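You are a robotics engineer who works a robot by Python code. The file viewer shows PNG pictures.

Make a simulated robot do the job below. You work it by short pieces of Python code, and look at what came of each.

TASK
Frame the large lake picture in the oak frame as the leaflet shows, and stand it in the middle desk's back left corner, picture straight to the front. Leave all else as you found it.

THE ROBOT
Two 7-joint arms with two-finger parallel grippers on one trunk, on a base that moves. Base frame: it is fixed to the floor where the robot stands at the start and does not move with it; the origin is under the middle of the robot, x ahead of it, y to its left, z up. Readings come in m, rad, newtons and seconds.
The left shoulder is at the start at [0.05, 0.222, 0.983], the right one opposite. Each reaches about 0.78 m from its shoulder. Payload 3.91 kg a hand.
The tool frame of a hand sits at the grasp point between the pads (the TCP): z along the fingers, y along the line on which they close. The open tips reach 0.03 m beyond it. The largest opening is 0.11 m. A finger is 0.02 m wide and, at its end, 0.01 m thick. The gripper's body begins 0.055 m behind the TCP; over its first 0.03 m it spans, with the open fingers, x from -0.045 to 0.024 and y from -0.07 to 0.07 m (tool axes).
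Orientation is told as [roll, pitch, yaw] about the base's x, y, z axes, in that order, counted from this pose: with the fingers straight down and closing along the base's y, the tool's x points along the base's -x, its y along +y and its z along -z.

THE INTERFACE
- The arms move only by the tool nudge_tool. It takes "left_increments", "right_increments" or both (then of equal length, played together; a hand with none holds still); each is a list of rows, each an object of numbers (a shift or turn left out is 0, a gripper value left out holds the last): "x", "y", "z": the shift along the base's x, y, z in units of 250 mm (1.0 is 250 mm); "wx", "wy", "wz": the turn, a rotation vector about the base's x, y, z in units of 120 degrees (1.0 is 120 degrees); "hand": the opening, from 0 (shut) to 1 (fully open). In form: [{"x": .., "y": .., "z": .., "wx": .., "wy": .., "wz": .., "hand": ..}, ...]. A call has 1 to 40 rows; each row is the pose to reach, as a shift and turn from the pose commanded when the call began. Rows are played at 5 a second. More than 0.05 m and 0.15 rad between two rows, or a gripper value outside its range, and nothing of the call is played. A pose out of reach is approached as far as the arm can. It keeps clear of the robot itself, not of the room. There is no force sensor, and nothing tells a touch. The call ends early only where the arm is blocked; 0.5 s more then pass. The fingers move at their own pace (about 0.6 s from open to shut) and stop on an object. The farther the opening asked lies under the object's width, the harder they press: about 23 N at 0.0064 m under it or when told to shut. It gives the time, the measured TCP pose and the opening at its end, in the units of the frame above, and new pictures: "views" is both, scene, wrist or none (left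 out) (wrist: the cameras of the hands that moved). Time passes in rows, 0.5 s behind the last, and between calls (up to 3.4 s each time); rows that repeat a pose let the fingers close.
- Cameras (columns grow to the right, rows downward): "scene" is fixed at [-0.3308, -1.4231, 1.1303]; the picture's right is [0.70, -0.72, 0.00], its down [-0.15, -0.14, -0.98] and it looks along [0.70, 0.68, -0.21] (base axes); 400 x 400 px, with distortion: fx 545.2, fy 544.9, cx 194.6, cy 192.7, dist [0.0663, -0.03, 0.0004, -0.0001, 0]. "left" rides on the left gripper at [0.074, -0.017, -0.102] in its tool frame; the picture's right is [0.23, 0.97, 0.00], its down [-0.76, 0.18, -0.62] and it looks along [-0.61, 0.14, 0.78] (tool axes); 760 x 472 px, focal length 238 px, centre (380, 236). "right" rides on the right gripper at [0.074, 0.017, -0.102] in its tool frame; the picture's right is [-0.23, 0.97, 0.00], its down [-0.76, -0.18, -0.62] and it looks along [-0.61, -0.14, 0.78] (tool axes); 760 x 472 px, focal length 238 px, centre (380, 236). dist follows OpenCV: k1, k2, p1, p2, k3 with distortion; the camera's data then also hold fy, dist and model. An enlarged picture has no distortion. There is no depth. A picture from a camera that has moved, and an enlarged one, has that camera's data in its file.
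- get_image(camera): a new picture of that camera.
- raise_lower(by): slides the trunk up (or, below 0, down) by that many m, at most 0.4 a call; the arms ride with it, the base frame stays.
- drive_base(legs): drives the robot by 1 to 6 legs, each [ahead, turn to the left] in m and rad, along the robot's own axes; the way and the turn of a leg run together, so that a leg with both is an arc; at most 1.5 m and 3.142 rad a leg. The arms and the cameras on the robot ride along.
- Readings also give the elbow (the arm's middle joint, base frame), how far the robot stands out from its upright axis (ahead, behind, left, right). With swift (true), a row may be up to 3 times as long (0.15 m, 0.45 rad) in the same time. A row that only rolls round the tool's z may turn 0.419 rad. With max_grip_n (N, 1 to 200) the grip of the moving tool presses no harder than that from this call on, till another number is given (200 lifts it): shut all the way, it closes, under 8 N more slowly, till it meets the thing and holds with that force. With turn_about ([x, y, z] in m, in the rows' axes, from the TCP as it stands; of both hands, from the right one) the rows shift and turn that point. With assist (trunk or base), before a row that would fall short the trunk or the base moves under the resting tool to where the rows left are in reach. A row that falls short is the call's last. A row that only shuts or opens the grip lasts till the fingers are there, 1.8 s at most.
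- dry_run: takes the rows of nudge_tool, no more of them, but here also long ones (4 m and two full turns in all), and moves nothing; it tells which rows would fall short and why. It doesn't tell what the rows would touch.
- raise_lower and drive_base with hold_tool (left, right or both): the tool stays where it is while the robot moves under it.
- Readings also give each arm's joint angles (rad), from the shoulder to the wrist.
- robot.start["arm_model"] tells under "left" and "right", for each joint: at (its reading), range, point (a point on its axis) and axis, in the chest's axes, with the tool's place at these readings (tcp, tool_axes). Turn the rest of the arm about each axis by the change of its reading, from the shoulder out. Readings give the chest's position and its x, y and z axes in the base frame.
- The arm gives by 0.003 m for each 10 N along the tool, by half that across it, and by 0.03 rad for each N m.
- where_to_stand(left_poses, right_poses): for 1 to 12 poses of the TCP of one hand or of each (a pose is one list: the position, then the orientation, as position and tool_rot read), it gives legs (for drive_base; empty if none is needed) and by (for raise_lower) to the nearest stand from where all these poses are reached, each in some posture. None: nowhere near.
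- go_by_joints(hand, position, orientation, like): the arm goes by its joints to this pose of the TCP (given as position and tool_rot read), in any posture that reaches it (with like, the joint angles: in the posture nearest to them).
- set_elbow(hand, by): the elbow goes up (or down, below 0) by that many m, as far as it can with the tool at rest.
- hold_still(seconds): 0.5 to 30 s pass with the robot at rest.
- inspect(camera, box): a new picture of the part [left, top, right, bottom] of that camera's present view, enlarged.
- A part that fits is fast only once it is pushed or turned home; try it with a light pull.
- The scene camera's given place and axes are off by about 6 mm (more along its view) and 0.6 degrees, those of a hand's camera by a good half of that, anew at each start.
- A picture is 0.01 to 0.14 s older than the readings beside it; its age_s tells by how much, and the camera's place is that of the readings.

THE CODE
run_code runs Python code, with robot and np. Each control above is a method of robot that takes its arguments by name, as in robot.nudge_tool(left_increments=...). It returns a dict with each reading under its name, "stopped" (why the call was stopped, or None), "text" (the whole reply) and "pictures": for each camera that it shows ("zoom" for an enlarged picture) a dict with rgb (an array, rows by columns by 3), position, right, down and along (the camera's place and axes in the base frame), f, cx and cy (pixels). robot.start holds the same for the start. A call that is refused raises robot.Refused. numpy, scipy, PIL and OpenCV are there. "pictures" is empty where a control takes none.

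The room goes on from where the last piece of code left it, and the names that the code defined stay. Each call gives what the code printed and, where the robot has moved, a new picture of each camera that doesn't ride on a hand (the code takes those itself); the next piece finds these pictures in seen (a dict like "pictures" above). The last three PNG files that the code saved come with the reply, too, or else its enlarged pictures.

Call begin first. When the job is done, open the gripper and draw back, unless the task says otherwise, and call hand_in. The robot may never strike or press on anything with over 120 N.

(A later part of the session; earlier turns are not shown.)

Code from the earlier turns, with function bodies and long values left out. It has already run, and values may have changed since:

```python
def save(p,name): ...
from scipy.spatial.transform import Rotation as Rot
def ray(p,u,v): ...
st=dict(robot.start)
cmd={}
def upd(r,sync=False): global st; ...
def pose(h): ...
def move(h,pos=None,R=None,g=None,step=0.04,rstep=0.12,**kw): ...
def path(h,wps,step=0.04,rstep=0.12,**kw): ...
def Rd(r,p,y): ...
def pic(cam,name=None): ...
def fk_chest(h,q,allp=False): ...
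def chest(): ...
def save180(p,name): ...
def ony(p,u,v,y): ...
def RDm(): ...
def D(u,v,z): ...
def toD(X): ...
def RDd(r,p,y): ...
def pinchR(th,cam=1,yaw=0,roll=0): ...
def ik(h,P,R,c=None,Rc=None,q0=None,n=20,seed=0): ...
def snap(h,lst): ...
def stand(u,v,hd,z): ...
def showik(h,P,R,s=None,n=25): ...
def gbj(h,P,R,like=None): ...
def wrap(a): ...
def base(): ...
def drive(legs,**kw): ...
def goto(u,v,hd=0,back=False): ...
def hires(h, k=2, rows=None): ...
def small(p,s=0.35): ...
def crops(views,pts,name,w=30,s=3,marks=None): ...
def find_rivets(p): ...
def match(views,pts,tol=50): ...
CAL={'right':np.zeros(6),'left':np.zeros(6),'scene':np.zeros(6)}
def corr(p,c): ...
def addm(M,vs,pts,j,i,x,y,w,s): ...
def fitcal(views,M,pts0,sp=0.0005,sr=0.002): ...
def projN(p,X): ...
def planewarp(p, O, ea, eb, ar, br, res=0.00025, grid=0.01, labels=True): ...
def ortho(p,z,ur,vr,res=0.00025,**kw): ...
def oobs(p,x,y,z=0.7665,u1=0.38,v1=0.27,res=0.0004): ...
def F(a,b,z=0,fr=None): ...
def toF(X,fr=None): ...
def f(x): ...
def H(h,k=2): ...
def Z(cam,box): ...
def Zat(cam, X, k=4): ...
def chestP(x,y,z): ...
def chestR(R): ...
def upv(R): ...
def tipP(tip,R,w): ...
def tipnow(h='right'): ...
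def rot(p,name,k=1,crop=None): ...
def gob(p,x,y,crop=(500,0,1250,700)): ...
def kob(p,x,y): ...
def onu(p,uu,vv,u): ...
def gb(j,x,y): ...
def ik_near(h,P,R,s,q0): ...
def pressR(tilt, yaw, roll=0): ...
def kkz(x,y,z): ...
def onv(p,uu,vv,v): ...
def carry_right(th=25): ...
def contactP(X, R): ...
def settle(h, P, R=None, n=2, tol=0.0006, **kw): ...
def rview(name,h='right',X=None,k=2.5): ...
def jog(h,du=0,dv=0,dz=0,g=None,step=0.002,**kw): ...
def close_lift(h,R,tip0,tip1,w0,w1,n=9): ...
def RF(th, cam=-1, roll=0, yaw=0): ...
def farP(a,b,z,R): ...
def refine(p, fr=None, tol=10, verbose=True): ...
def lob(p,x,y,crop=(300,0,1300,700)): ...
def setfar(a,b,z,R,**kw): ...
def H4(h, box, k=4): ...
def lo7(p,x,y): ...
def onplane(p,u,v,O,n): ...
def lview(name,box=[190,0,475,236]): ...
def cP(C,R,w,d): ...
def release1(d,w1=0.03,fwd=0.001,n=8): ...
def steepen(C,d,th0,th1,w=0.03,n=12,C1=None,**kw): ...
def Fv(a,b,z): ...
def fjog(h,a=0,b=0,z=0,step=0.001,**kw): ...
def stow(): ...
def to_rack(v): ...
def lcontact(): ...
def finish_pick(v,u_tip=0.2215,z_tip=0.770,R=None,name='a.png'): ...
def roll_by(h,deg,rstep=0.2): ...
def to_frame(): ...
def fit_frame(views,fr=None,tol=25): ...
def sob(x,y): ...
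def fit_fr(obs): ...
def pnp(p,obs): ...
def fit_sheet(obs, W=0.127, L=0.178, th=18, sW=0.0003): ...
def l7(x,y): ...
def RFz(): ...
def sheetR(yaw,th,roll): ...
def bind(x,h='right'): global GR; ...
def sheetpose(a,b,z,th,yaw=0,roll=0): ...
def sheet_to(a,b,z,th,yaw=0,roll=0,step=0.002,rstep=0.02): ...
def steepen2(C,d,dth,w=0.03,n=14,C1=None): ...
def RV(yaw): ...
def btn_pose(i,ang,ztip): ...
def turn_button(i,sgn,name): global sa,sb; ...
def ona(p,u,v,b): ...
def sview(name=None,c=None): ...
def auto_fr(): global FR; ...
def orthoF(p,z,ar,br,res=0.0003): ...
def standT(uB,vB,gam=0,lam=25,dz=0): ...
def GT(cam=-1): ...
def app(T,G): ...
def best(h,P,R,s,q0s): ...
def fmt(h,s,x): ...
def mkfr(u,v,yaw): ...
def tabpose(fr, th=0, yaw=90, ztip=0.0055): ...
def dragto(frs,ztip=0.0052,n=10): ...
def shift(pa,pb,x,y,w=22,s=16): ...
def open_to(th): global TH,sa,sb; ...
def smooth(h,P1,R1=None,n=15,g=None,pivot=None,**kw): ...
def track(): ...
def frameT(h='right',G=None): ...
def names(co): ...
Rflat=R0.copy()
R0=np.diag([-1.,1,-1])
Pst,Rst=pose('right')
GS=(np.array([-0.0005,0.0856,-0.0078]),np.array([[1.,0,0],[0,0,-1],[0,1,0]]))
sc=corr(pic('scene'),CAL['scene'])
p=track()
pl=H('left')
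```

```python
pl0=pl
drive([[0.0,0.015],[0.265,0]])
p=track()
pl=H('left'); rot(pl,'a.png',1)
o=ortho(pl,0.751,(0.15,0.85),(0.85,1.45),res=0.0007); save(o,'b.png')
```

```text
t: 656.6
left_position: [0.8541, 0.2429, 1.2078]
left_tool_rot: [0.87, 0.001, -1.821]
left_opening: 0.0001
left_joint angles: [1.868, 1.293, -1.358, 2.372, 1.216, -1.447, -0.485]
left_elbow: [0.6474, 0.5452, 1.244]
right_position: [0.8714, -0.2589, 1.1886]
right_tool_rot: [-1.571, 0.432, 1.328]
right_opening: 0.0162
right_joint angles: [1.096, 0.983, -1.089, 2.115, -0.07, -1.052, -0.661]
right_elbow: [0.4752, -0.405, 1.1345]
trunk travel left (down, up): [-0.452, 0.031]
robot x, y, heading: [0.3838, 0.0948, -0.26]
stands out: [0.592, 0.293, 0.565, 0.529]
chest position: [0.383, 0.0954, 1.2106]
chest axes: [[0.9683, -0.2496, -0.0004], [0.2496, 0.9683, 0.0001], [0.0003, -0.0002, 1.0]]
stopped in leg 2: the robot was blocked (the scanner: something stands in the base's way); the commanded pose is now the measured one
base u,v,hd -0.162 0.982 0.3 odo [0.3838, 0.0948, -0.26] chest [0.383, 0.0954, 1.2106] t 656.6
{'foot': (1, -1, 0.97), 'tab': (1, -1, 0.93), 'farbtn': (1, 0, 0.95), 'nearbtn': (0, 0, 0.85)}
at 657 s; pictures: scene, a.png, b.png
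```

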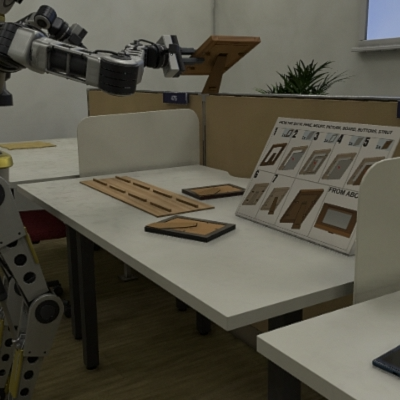

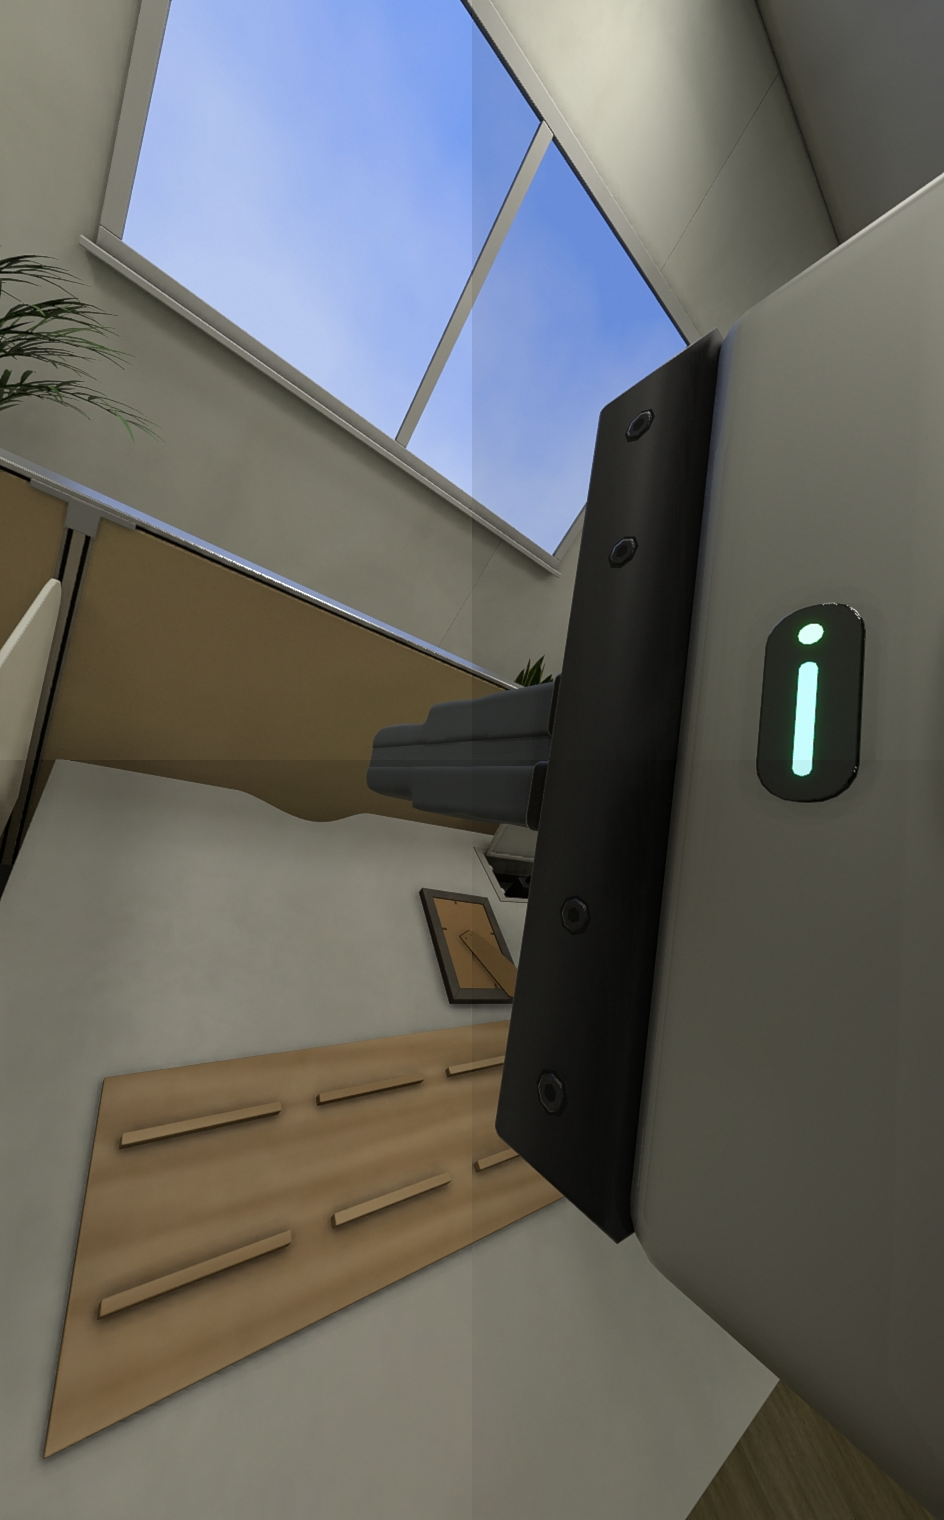

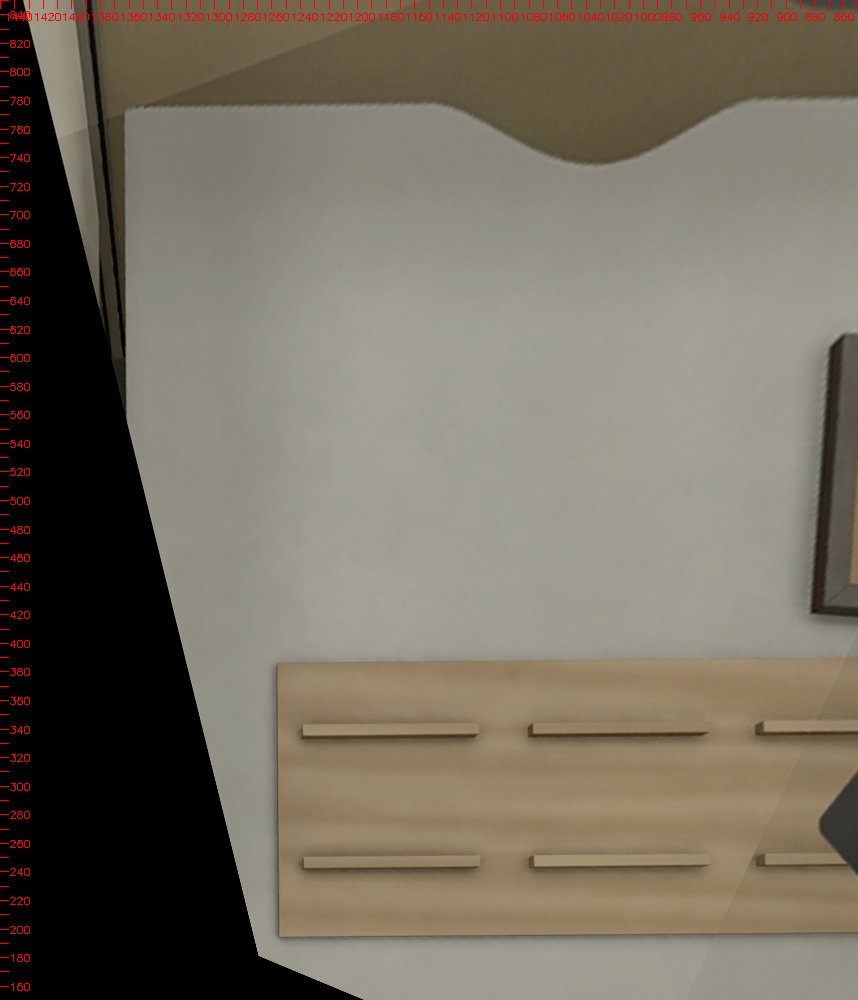

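```python
Pl=D(0.22,1.16,1.05); Rl=Rd(0,0,0)
for yaw in (180,-135,-180):
    Rl=RDm()@Rot.from_euler('z',yaw,degrees=True).as_matrix()@R0
    so=ik_near('left',Pl,Rl,chest(),st['left_joint angles']); print(yaw,fmt('left',chest(),so) if so else None)
print(RDm().T@pose('left')[1])
```

```text
180 [ 1.67  0.86 -1.59  2.05  1.66 -1.59 -1.96] el[0.09 1.42 1.23] wr[0.22 1.16 1.24] m0.41
-135 [ 1.62  0.86 -1.52  2.05  1.64 -1.63 -1.17] el[0.09 1.42 1.22] wr[0.22 1.16 1.24] m0.38
-180 [ 1.67  0.86 -1.59  2.05  1.66 -1.59 -1.96] el[0.09 1.42 1.23] wr[0.22 1.16 1.24] m0.41
[[-0.0081  0.6448  0.7643]
 [ 1.      0.0045  0.0068]
 [ 0.001   0.7643 -0.6448]]
at 657 s; pictures: none, as the robot has not moved
```

```python
def RVd(yaw): return RDm()@Rot.from_euler('z',yaw,degrees=True).as_matrix()@R0
path('left',[(D(0.24,1.20,1.12),RVd(-100),None),(D(0.20,1.20,1.05),RVd(-185),0.10)])
pl=H('left'); save(pl,'a.png')
p=track()
```

```text
left pos [0.7884 0.2153 1.0501] rpy [ -0.1   0.1 160.4] open 0.0997 err mm [-0.5  1.2  0.1] deg [ 0.  -0.1  0.2] j [ 1.61  1.02 -1.5   2.14  1.64 -1.65 -2.11] elbow [0.7157, 0.4927, 1.2156]
{'foot': (2, 0, 0.97), 'tab': (1, -1, 0.9), 'farbtn': (1, 0, 0.95), 'nearbtn': (0, 0, 0.85)}
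at 661 s; pictures: scene, a.png
```

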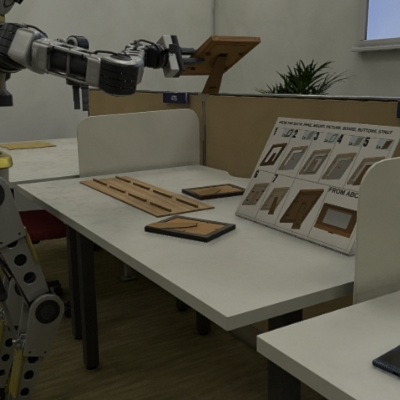

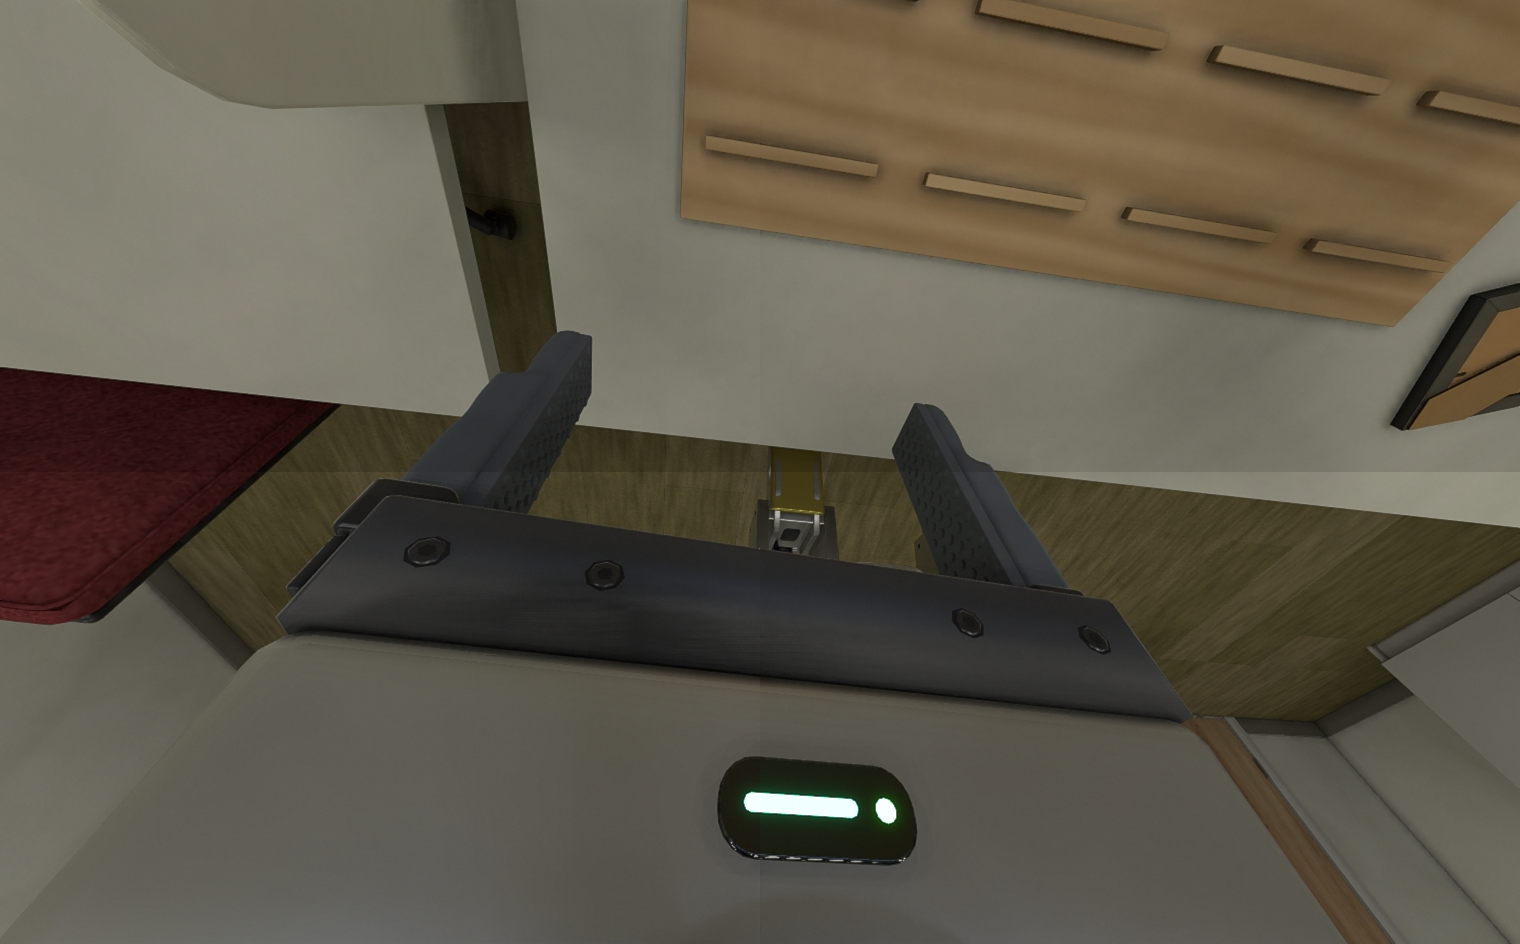

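```python
Rl=RDm()@Rot.from_euler('z',15,degrees=True).as_matrix()@Rot.from_euler('y',25,degrees=True).as_matrix()@RDm().T@RVd(-180)
print((RDm().T@Rl).round(2))
Pl=D(0.11,1.20,0.92)
so=ik_near('left',Pl,Rl,chest(),st['left_joint angles']); print(fmt('left',chest(),so) if so else None)
if so:
    move('left',Pl,Rl)
    pl=H('left'); save180(pl,'a.png')
```

```text
[[ 0.88  0.26 -0.41]
 [ 0.23 -0.97 -0.11]
 [-0.42 -0.   -0.91]]
[ 1.3   1.07 -1.69  2.11  1.7  -1.46 -1.87] el[0.04 1.46 1.16] wr[0.19 1.22 1.09] m0.40
left pos [0.7    0.2377 0.9185] rpy [  -0.4  -25.  -179.5] open 0.0997 err mm [-1.9  0.6 -1.5] deg [ 0.4 -0.   0.1] j [ 1.31  1.07 -1.7   2.11  1.7  -1.46 -1.87] elbow [0.6985, 0.5023, 1.1668]
at 663 s; pictures: scene, a.png
```

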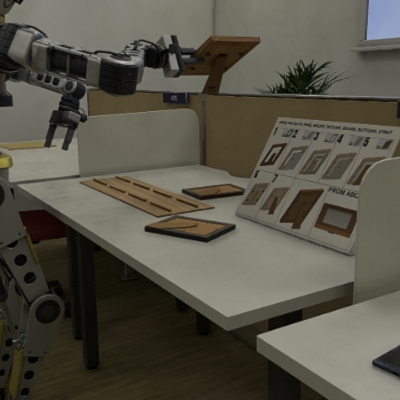

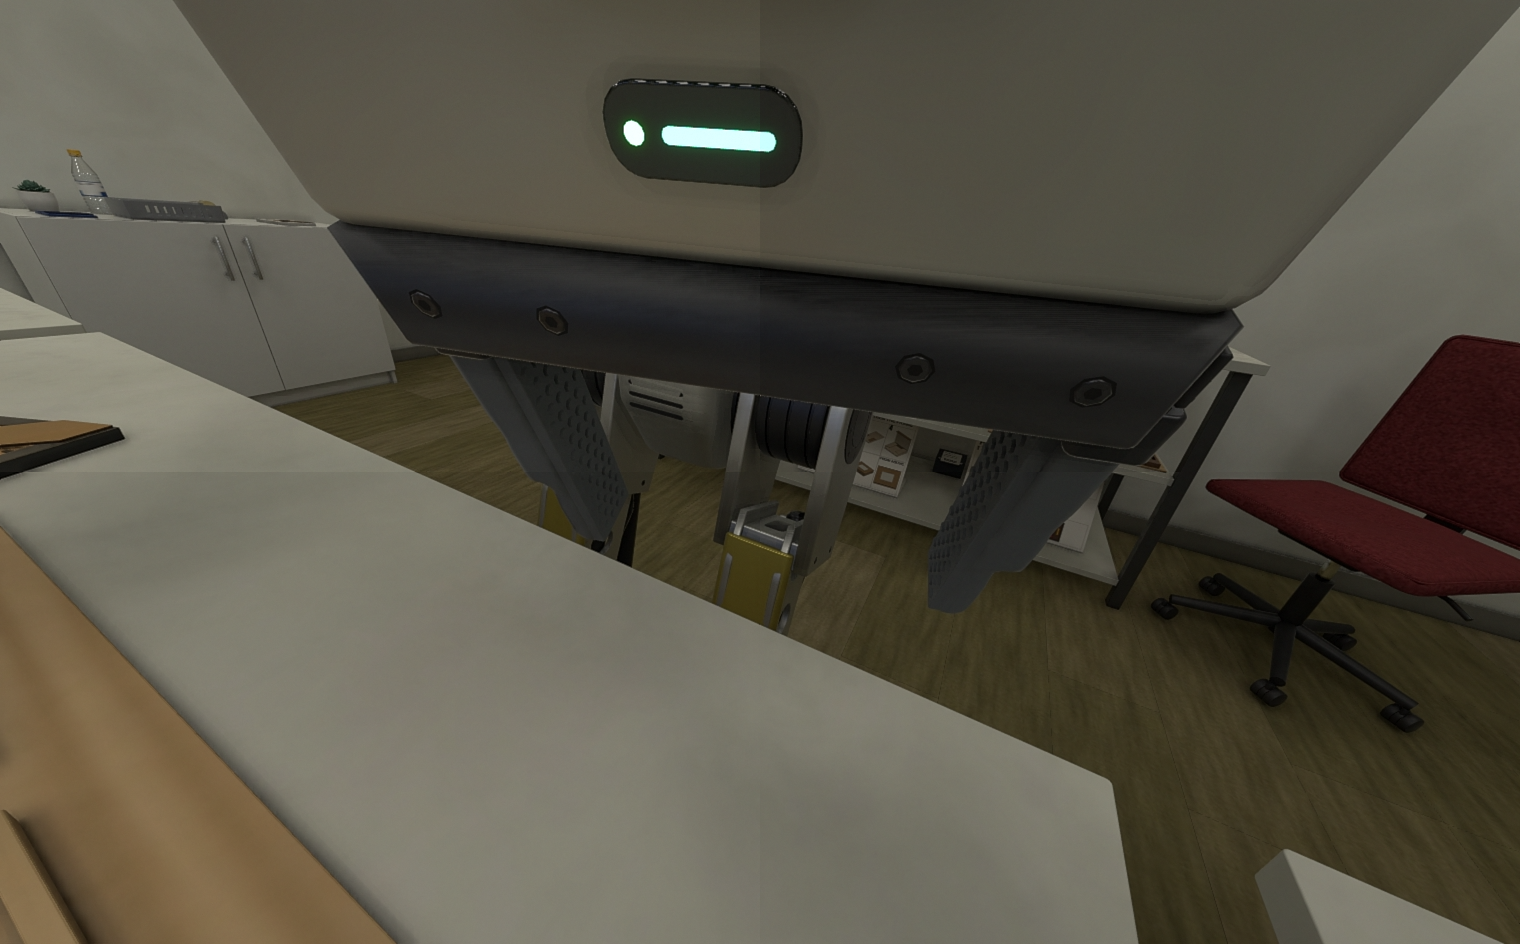

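```python
z=H4('left',[190,196,340,280],6); save180(z,'a.png')
for uv in [(790,430),(765,545),(655,400)]:
    o_,d_=ray(pl,1520-uv[0],944-uv[1]); 
    for vv in (1.14,0.98):
        t_=(vv-toD(o_)[1])/(RDm().T@d_)[1]; print(uv,vv,toD(o_+t_*d_).round(3))
```

```text
(790, 430) 1.14 [-0.05   1.14   0.871]
(790, 430) 0.98 [-0.457  0.98   0.698]
(765, 545) 1.14 [-0.031  1.14   0.792]
(765, 545) 0.98 [-0.408  0.98   0.5  ]
(655, 400) 1.14 [0.084 1.14  0.925]
(655, 400) 0.98 [-0.116  0.98   0.837]
at 663 s; pictures: a.png
```

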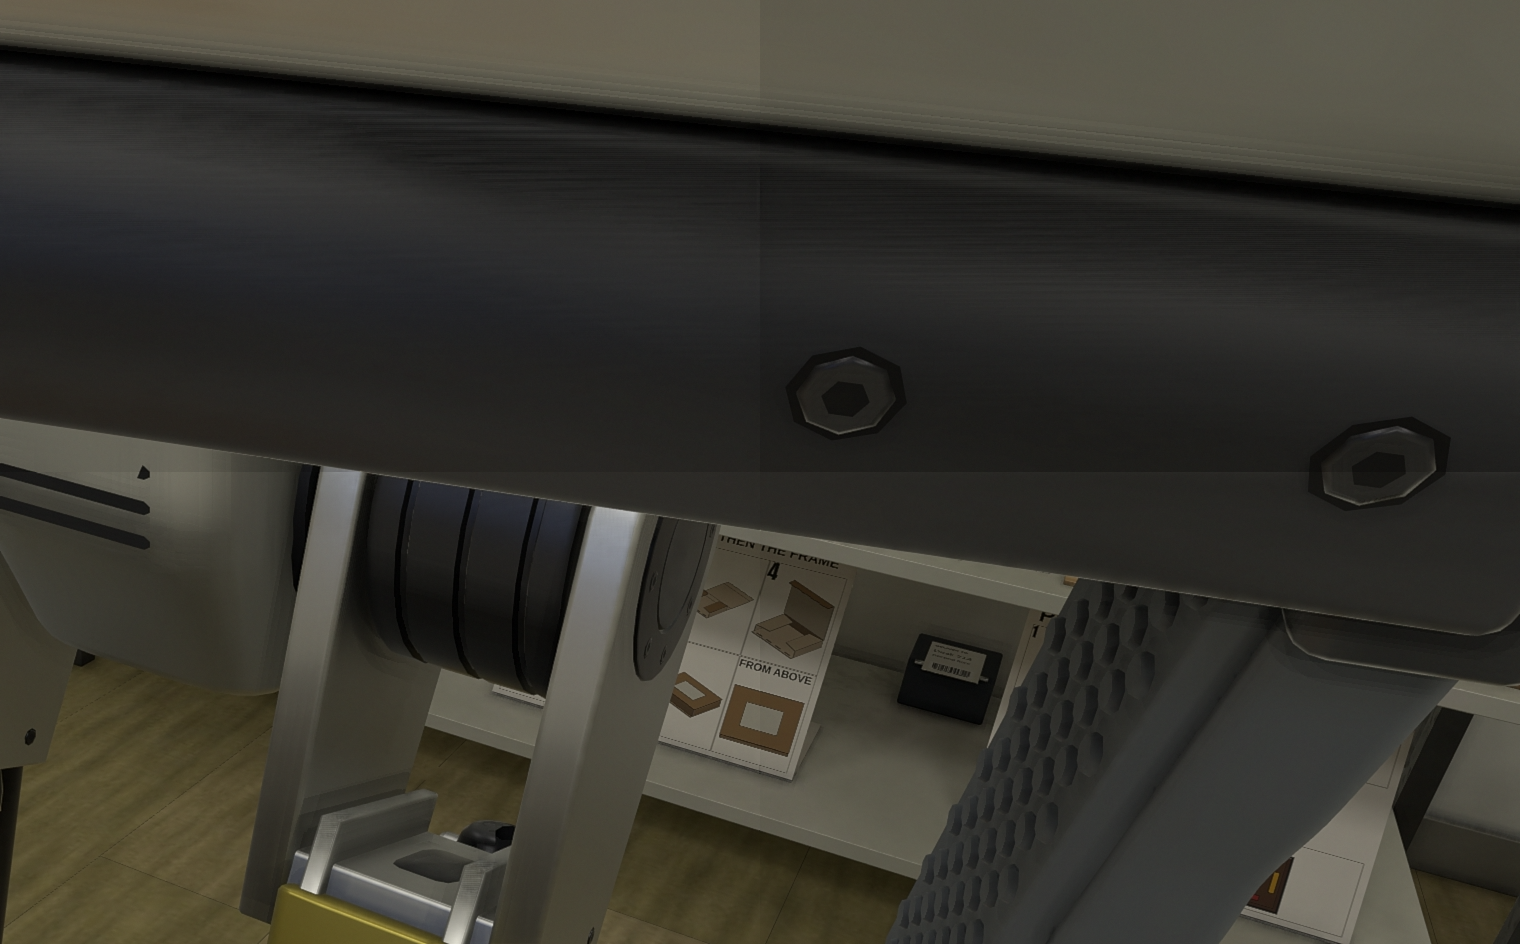

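```python
path('left',[(D(0.20,1.22,1.08),RVd(-130),0.05),(D(0.20,1.26,1.12),pinchR(40,1),0.05)])
upd(robot.raise_lower(by=1.09-chest()[0][2]),True)
print(st['stopped'],base(),chest()[0],toD(pose('left')[0]),toD(pose('right')[0]),toD(st['left_elbow']))
p=track()
q=np.array(st['right_joint angles'])
SD=(0.465,1.15,-25)
for lam,dz in [(65,0.15),(65,0.08),(40,0.05),(21,0.03),(21,0)]:
    T=standT(*SD,21,dz); P_,R_=app(T,GS); R_=Rot.from_rotvec(R_[:,2]*np.radians(lam-21)).as_matrix()@R_
    so=ik_near('right',P_,R_,chest(),q); print(lam,dz,toD(P_).round(3),fmt('right',chest(),so) if so else None)
    if so: q=so[0]
```

```text
STOPPED/SHORT None
t: 665.9
left_position: [0.8023, 0.2613, 1.1084]
left_tool_rot: [0.611, 0.06, -2.032]
left_opening: 0.0502
left_joint angles: [1.607, 1.47, -1.363, 2.512, 1.278, -1.346, -0.724]
left_elbow: [0.6089, 0.5708, 1.22]
left hand out of reach, approached as far as the arm can: row 15 (row 15: joint 4 at its end (1 is at the shoulder); short by 0.005 m and 0.105 rad)
right_position: [0.8717, -0.259, 1.1881]
right_tool_rot: [-1.571, 0.432, 1.328]
right_opening: 0.0162
right_joint angles: [1.086, 0.983, -1.091, 2.112, -0.086, -1.049, -0.651]
right_elbow: [0.4738, -0.4036, 1.1379]
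left joints allow a turn about the tool's z of: [2.269, -3.665]
trunk travel left (down, up): [-0.452, 0.031]
robot x, y, heading: [0.3838, 0.0948, -0.26]
stands out: [0.593, 0.293, 0.577, 0.529]
chest position: [0.3834, 0.0963, 1.2133]
chest axes: [[0.9683, -0.2497, -0.0005], [0.2497, 0.9683, 0.0002], [0.0005, -0.0003, 1.0]]
left pos [0.8023 0.2613 1.1084] rpy [  35.     3.4 -116.4] open 0.0502 err mm [ -1.9 -10.8 -11.6] deg [  8.5  12.8 -11.1] j [ 1.61  1.47 -1.36  2.51  1.28 -1.35 -0.72] elbow [0.6089, 0.5708, 1.22]
None (np.float64(-0.16296766853336594), np.float64(0.9820517496612889), np.float64(0.006029332391670916)) [0.3823 0.0961 1.09  ] [0.2016 1.2498 0.9862] [0.4    0.763  1.0657] [-0.0653  1.4987  1.0965]
{'foot': (-11, -13, 0.9), 'tab': (1, -1, 0.81), 'farbtn': (0, 0, 0.84), 'nearbtn': (0, 0, 0.92)}
65 0.15 [0.458 1.059 1.008] [ 1.32  0.32 -1.43  1.16 -0.13  0.31 -0.55] el[0.17 0.69 1.02] wr[0.38 0.89 1.01] m0.72
65 0.08 [0.458 1.059 0.938] [ 1.15  0.26 -1.34  1.04 -0.15  0.39 -0.71] el[0.16 0.7  0.98] wr[0.38 0.89 0.94] m0.66
40 0.05 [0.458 1.059 0.908] [ 1.06  0.21 -1.23  0.96 -0.3   0.45 -1.14] el[0.15 0.72 0.95] wr[0.38 0.89 0.91] m0.62
21 0.03 [0.458 1.059 0.888] [ 1.    0.17 -1.14  0.9  -0.39  0.5  -1.47] el[0.14 0.73 0.94] wr[0.38 0.89 0.89] m0.58
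21 0 [0.458 1.059 0.858] [ 0.95  0.12 -1.1   0.78 -0.38  0.58 -1.56] el[0.14 0.74 0.93] wr[0.38 0.89 0.86] m0.52
at 668 s; pictures: scene, 1094_zoom.png, 1095_zoom.png, 1096_zoom.png
```

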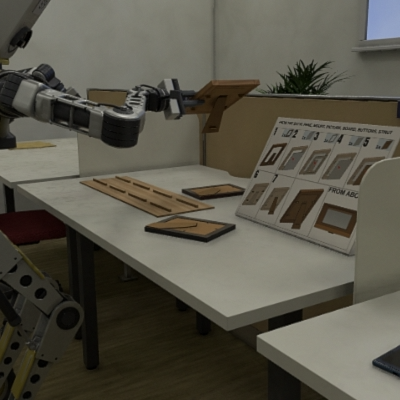

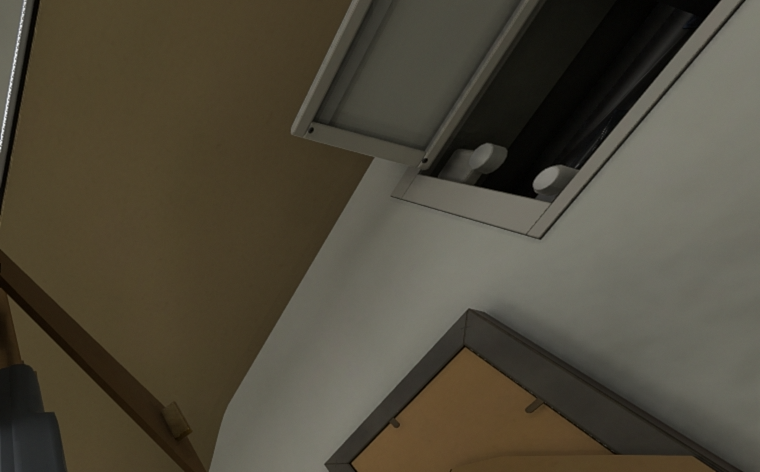

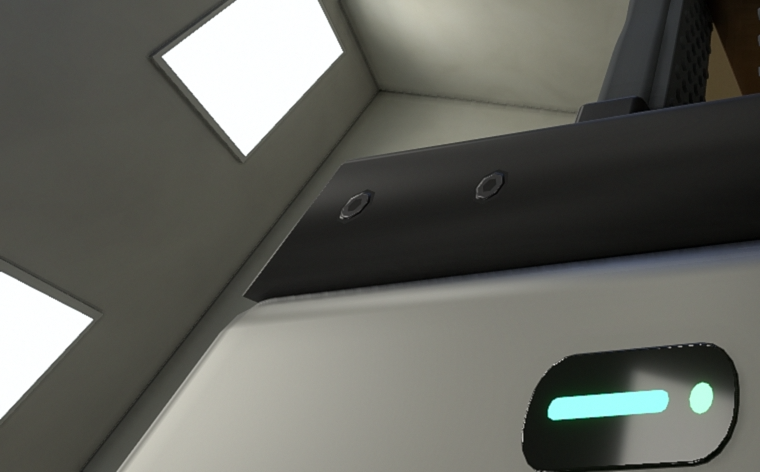

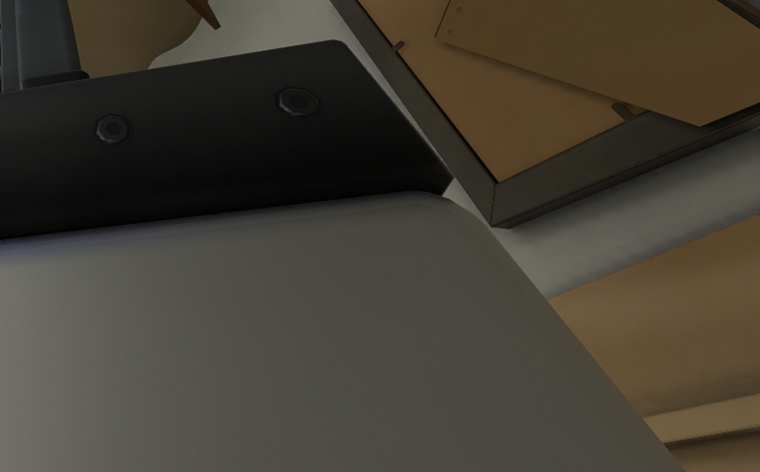

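```python
drive([[0.035,0]])
def holdT(T,lam):
    P_,R_=app(T,GS); return P_,Rot.from_rotvec(R_[:,2]*np.radians(lam-21)).as_matrix()@R_
P_,R_=holdT(standT(*SD,21,0.12),65)
smooth('right',P_,R_,n=26)
p=track()
pl=H('left'); rot(pl,'a.png',1)
```

```text
base u,v,hd -0.127 0.983 0.3 odo [0.4181, 0.0881, -0.258] chest [0.4175, 0.0878, 1.0888] t 669.0
right pos [1.0019 0.0126 0.9771] rpy [-90.2  25.  140. ] open 0.0162 err mm [-0.7  1.1 -0.5] deg [ 0.1 -0.2 -0.1] j [ 1.23  0.39 -1.41  1.34 -0.05  0.2  -0.7 ] elbow [0.6492, -0.3023, 1.0015]
{'foot': (2, 0, 0.98), 'tab': (1, -1, 0.96), 'farbtn': (1, 0, 0.96), 'nearbtn': (0, 0, 0.91)}
at 674 s; pictures: scene, a.png
```

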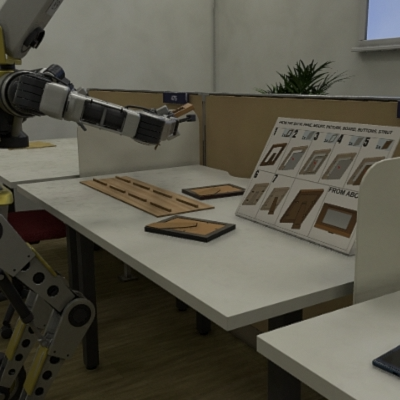

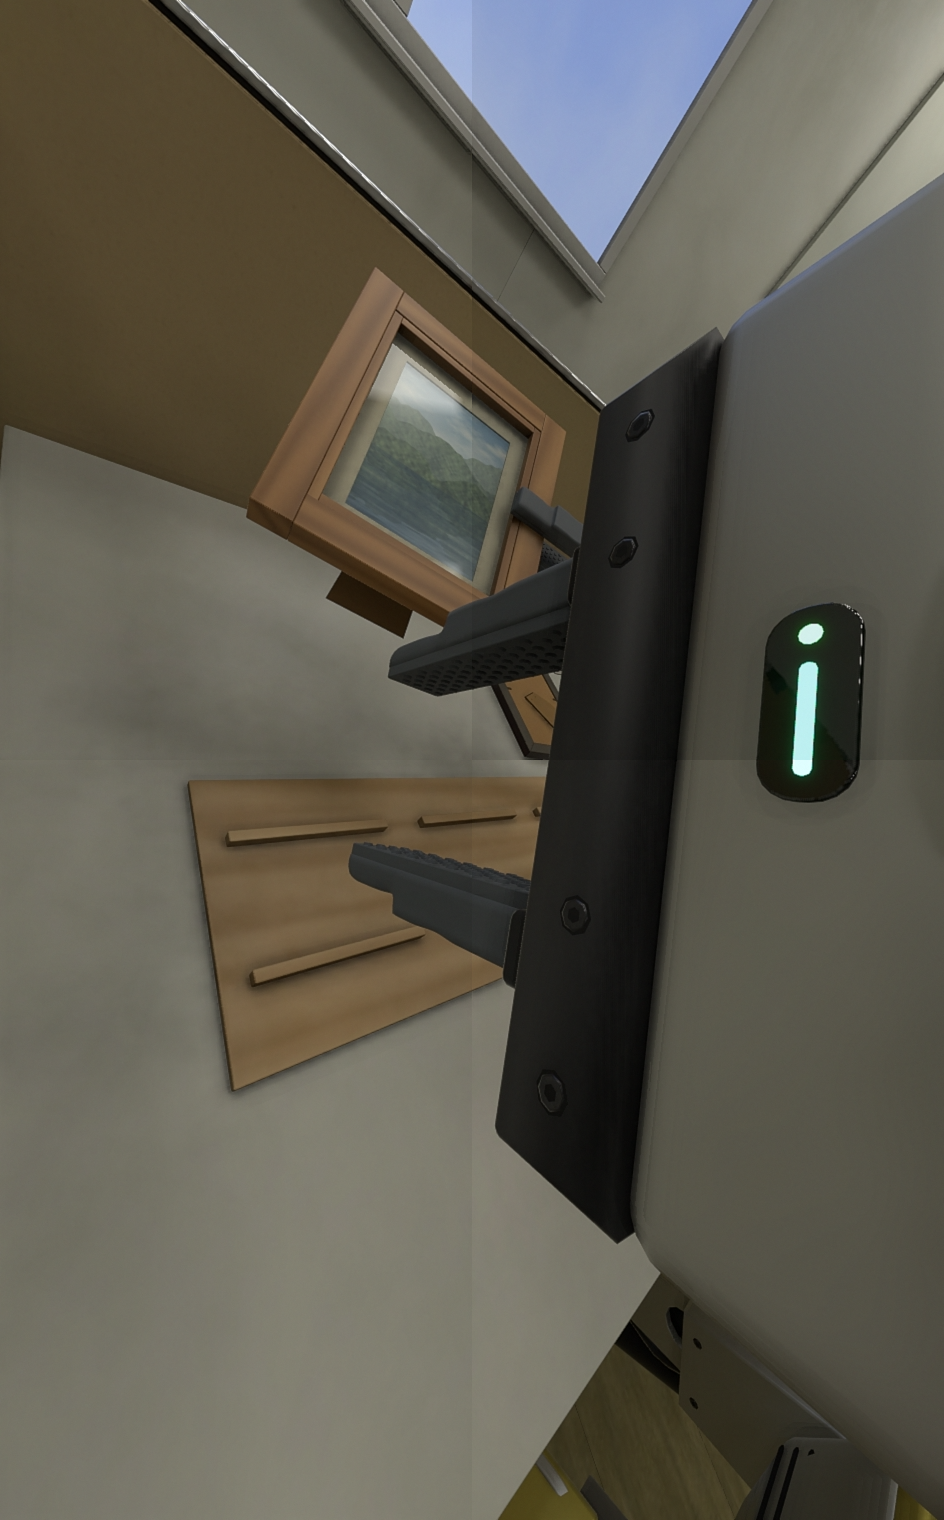

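```python
SD=(0.48,1.165,-25)
P_,R_=holdT(standT(*SD,21,0.045),60)
smooth('right',P_,R_,n=12)
P_,R_=holdT(standT(*SD,21,0.02),21)
smooth('right',P_,R_,n=18)
p=track(); rot(p,'c.png',-1)
print(toD(st['right_elbow']))
pl=H('left'); rot(pl,'a.png',1)
save(small(Zat('scene',P_,3),2),'b.png')
```

```text
right pos [1.0209 0.0246 0.9015] rpy [-89.7  30.  140.4] open 0.0162 err mm [ 0.   2.5 -1.1] deg [-0.2  0.2  0.1] j [ 1.06  0.24 -1.31  1.07 -0.14  0.36 -0.9 ] elbow [0.6489, -0.255, 0.9509]
right pos [1.0217 0.0221 0.8756] rpy [-90.5  68.9 139.9] open 0.0162 err mm [ 0.8 -0.  -2. ] deg [ 0.2 -0.   0.2] j [ 0.94  0.18 -1.14  0.99 -0.41  0.44 -1.48] elbow [0.6377, -0.2353, 0.9208]
{'foot': (-21, -22, 0.86), 'tab': (1, -1, 0.93), 'farbtn': (1, 1, 0.91), 'nearbtn': (0, 1, 0.76)}
[0.1686 0.7269 0.9208]
at 681 s; pictures: scene, c.png, a.png, b.png
```

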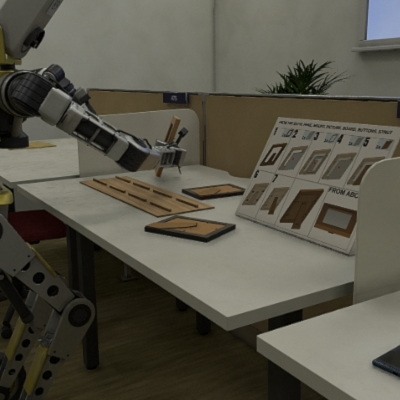

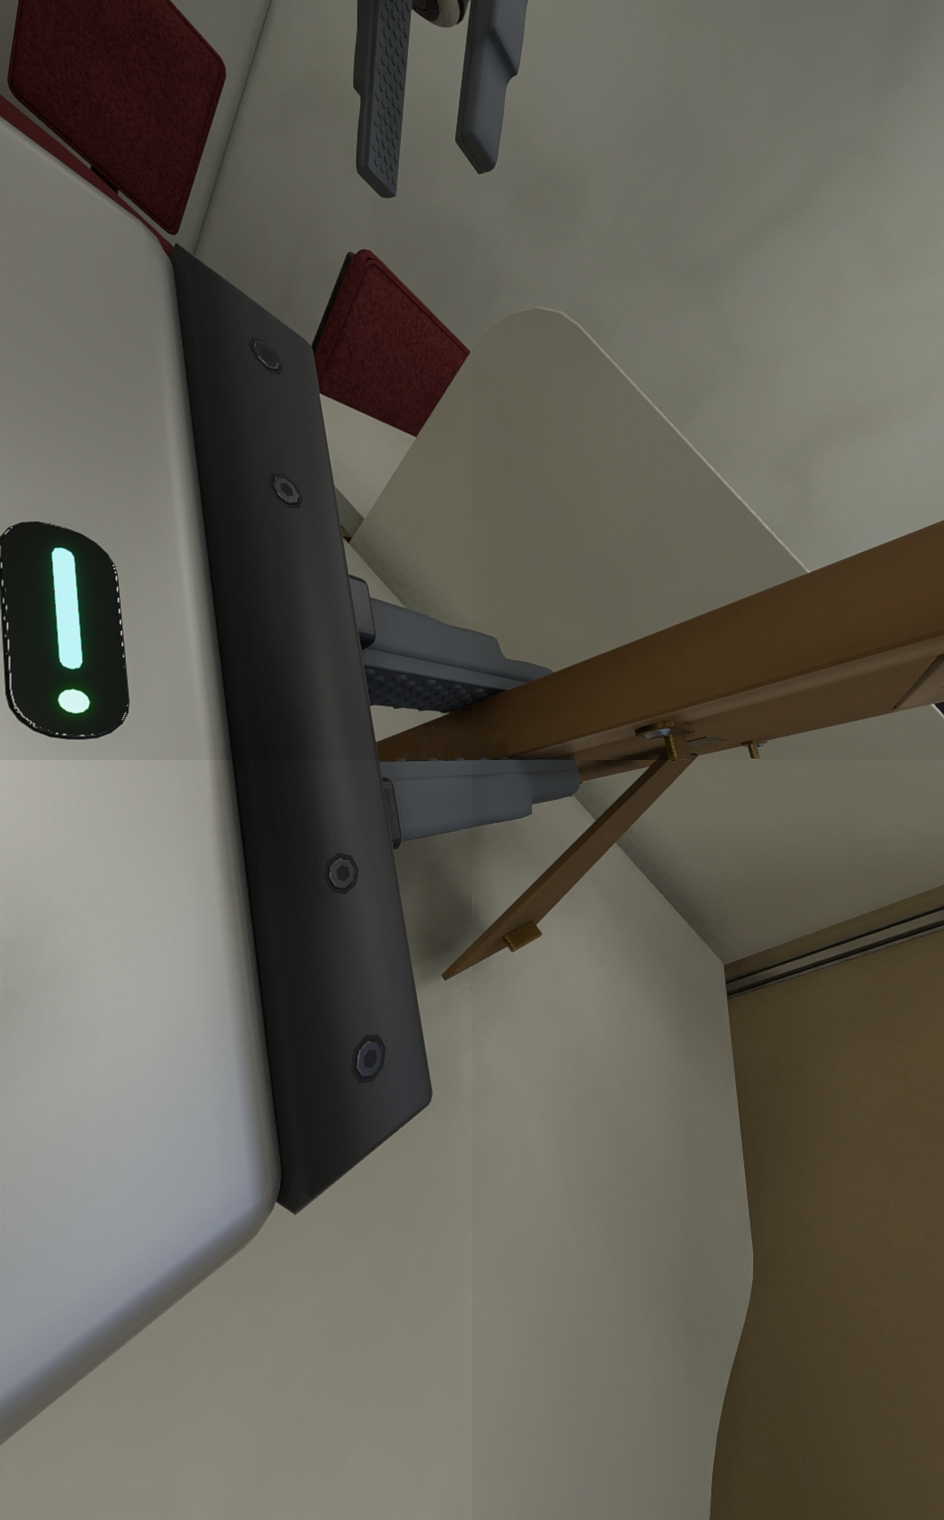

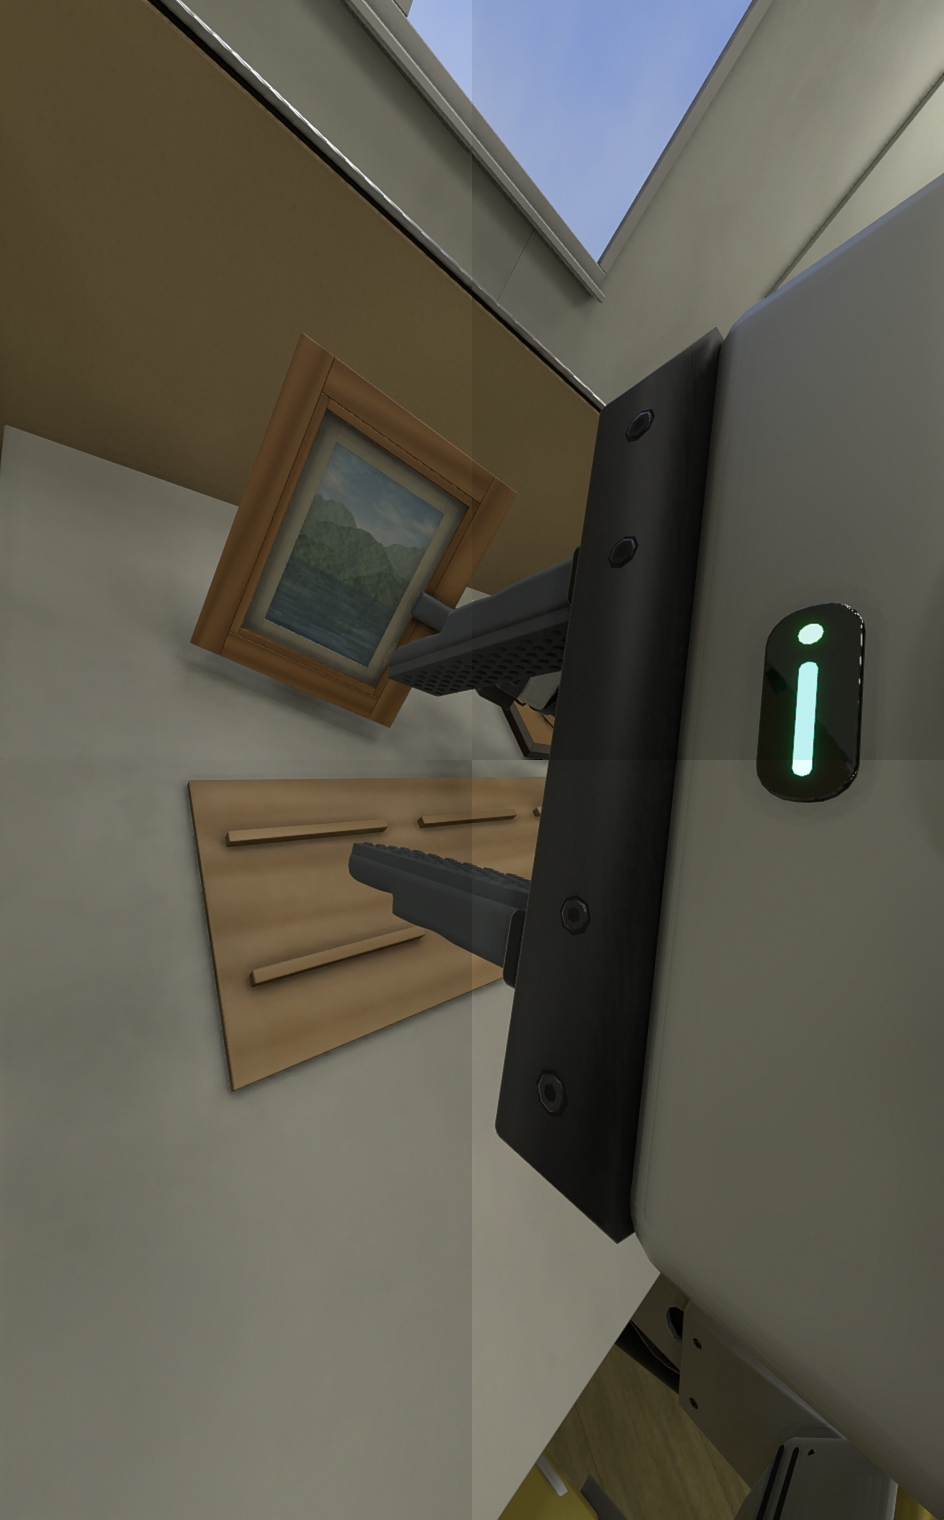

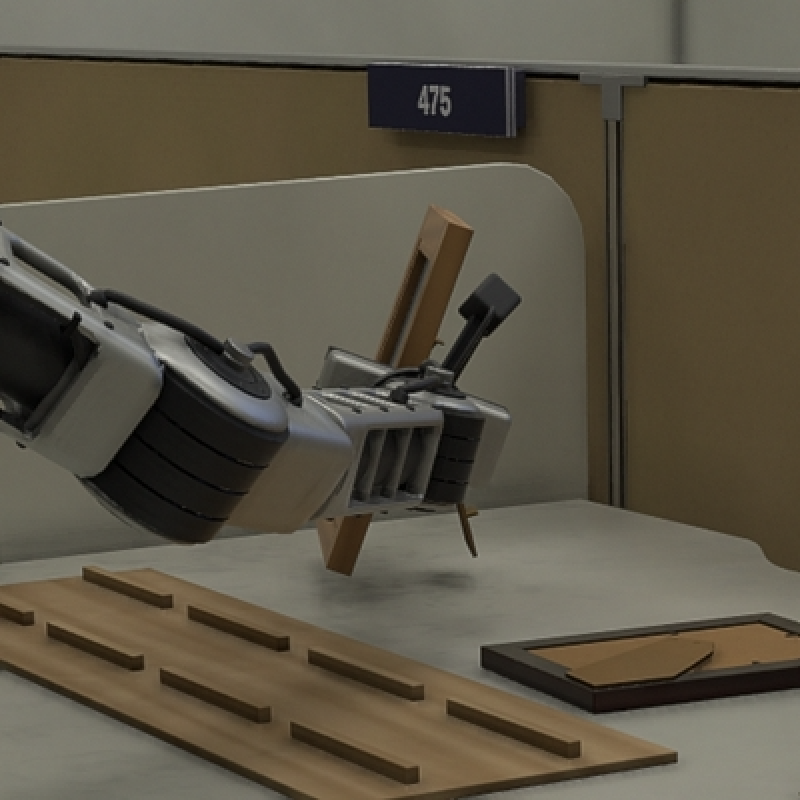

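```python
z_=pose('right')[0][2]
smooth('right',cmd['right'][0]+[0,0,0.863-z_],n=8)
for k in range(6):
    z_=pose('right')[0][2]
    if z_<0.8584: break
    jog('right',dz=-min(0.002,z_-0.8575),step=0.001)
move('right',g=0.035)
p=track()
pl=H('left'); rot(pl,'a.png',1)
save(small(Zat('scene',P_,3),2),'b.png')
```

```text
right pos [1.0211 0.0221 0.8648] rpy [-90.5  68.9 139.9] open 0.0162 err mm [ 0.2 -0.  -0.2] deg [ 0.2 -0.   0.2] j [ 0.92  0.16 -1.12  0.94 -0.42  0.47 -1.52] elbow [0.6378, -0.2316, 0.916]
right pos [1.0207 0.0226 0.862 ] rpy [-90.5  68.9 139.9] open 0.0162 err mm [-0.2  0.5 -1. ] deg [ 0.2 -0.   0.2] j [ 0.92  0.16 -1.11  0.94 -0.42  0.47 -1.52] elbow [0.6386, -0.2279, 0.9155]
right pos [1.0219 0.0227 0.8612] rpy [-90.5  68.9 139.9] open 0.0162 err mm [1.  0.6 0.2] deg [ 0.2 -0.   0.2] j [ 0.91  0.15 -1.11  0.93 -0.42  0.48 -1.53] elbow [0.6346, -0.2272, 0.9131]
right pos [1.022  0.0242 0.8598] rpy [-90.5  68.9 139.9] open 0.0162 err mm [1.1 2.1 0.8] deg [ 0.2 -0.   0.2] j [ 0.91  0.15 -1.11  0.92 -0.42  0.48 -1.54] elbow [0.6366, -0.226, 0.9138]
right pos [1.0209 0.0247 0.8577] rpy [-91.3  68.9 139.1] open 0.0162 err mm [0.  2.6 0.7] deg [ 0.4 -0.2  0.1] j [ 0.9   0.14 -1.1   0.92 -0.42  0.48 -1.55] elbow [0.6351, -0.2243, 0.9126]
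right pos [1.0211 0.0229 0.8567] rpy [-89.7  69.3 140.4] open 0.0351 err mm [ 0.2  0.8 -0.3] deg [-0.3 -0.2 -0.1] j [ 0.91  0.15 -1.11  0.92 -0.42  0.48 -1.54] elbow [0.6362, -0.2245, 0.9134]
{'foot': (-16, -7, 0.73), 'tab': (-1, -5, 0.92), 'farbtn': (5, -6, 0.9), 'nearbtn': (33, 3, 0.39)}
at 687 s; pictures: scene, a.png, b.png
```

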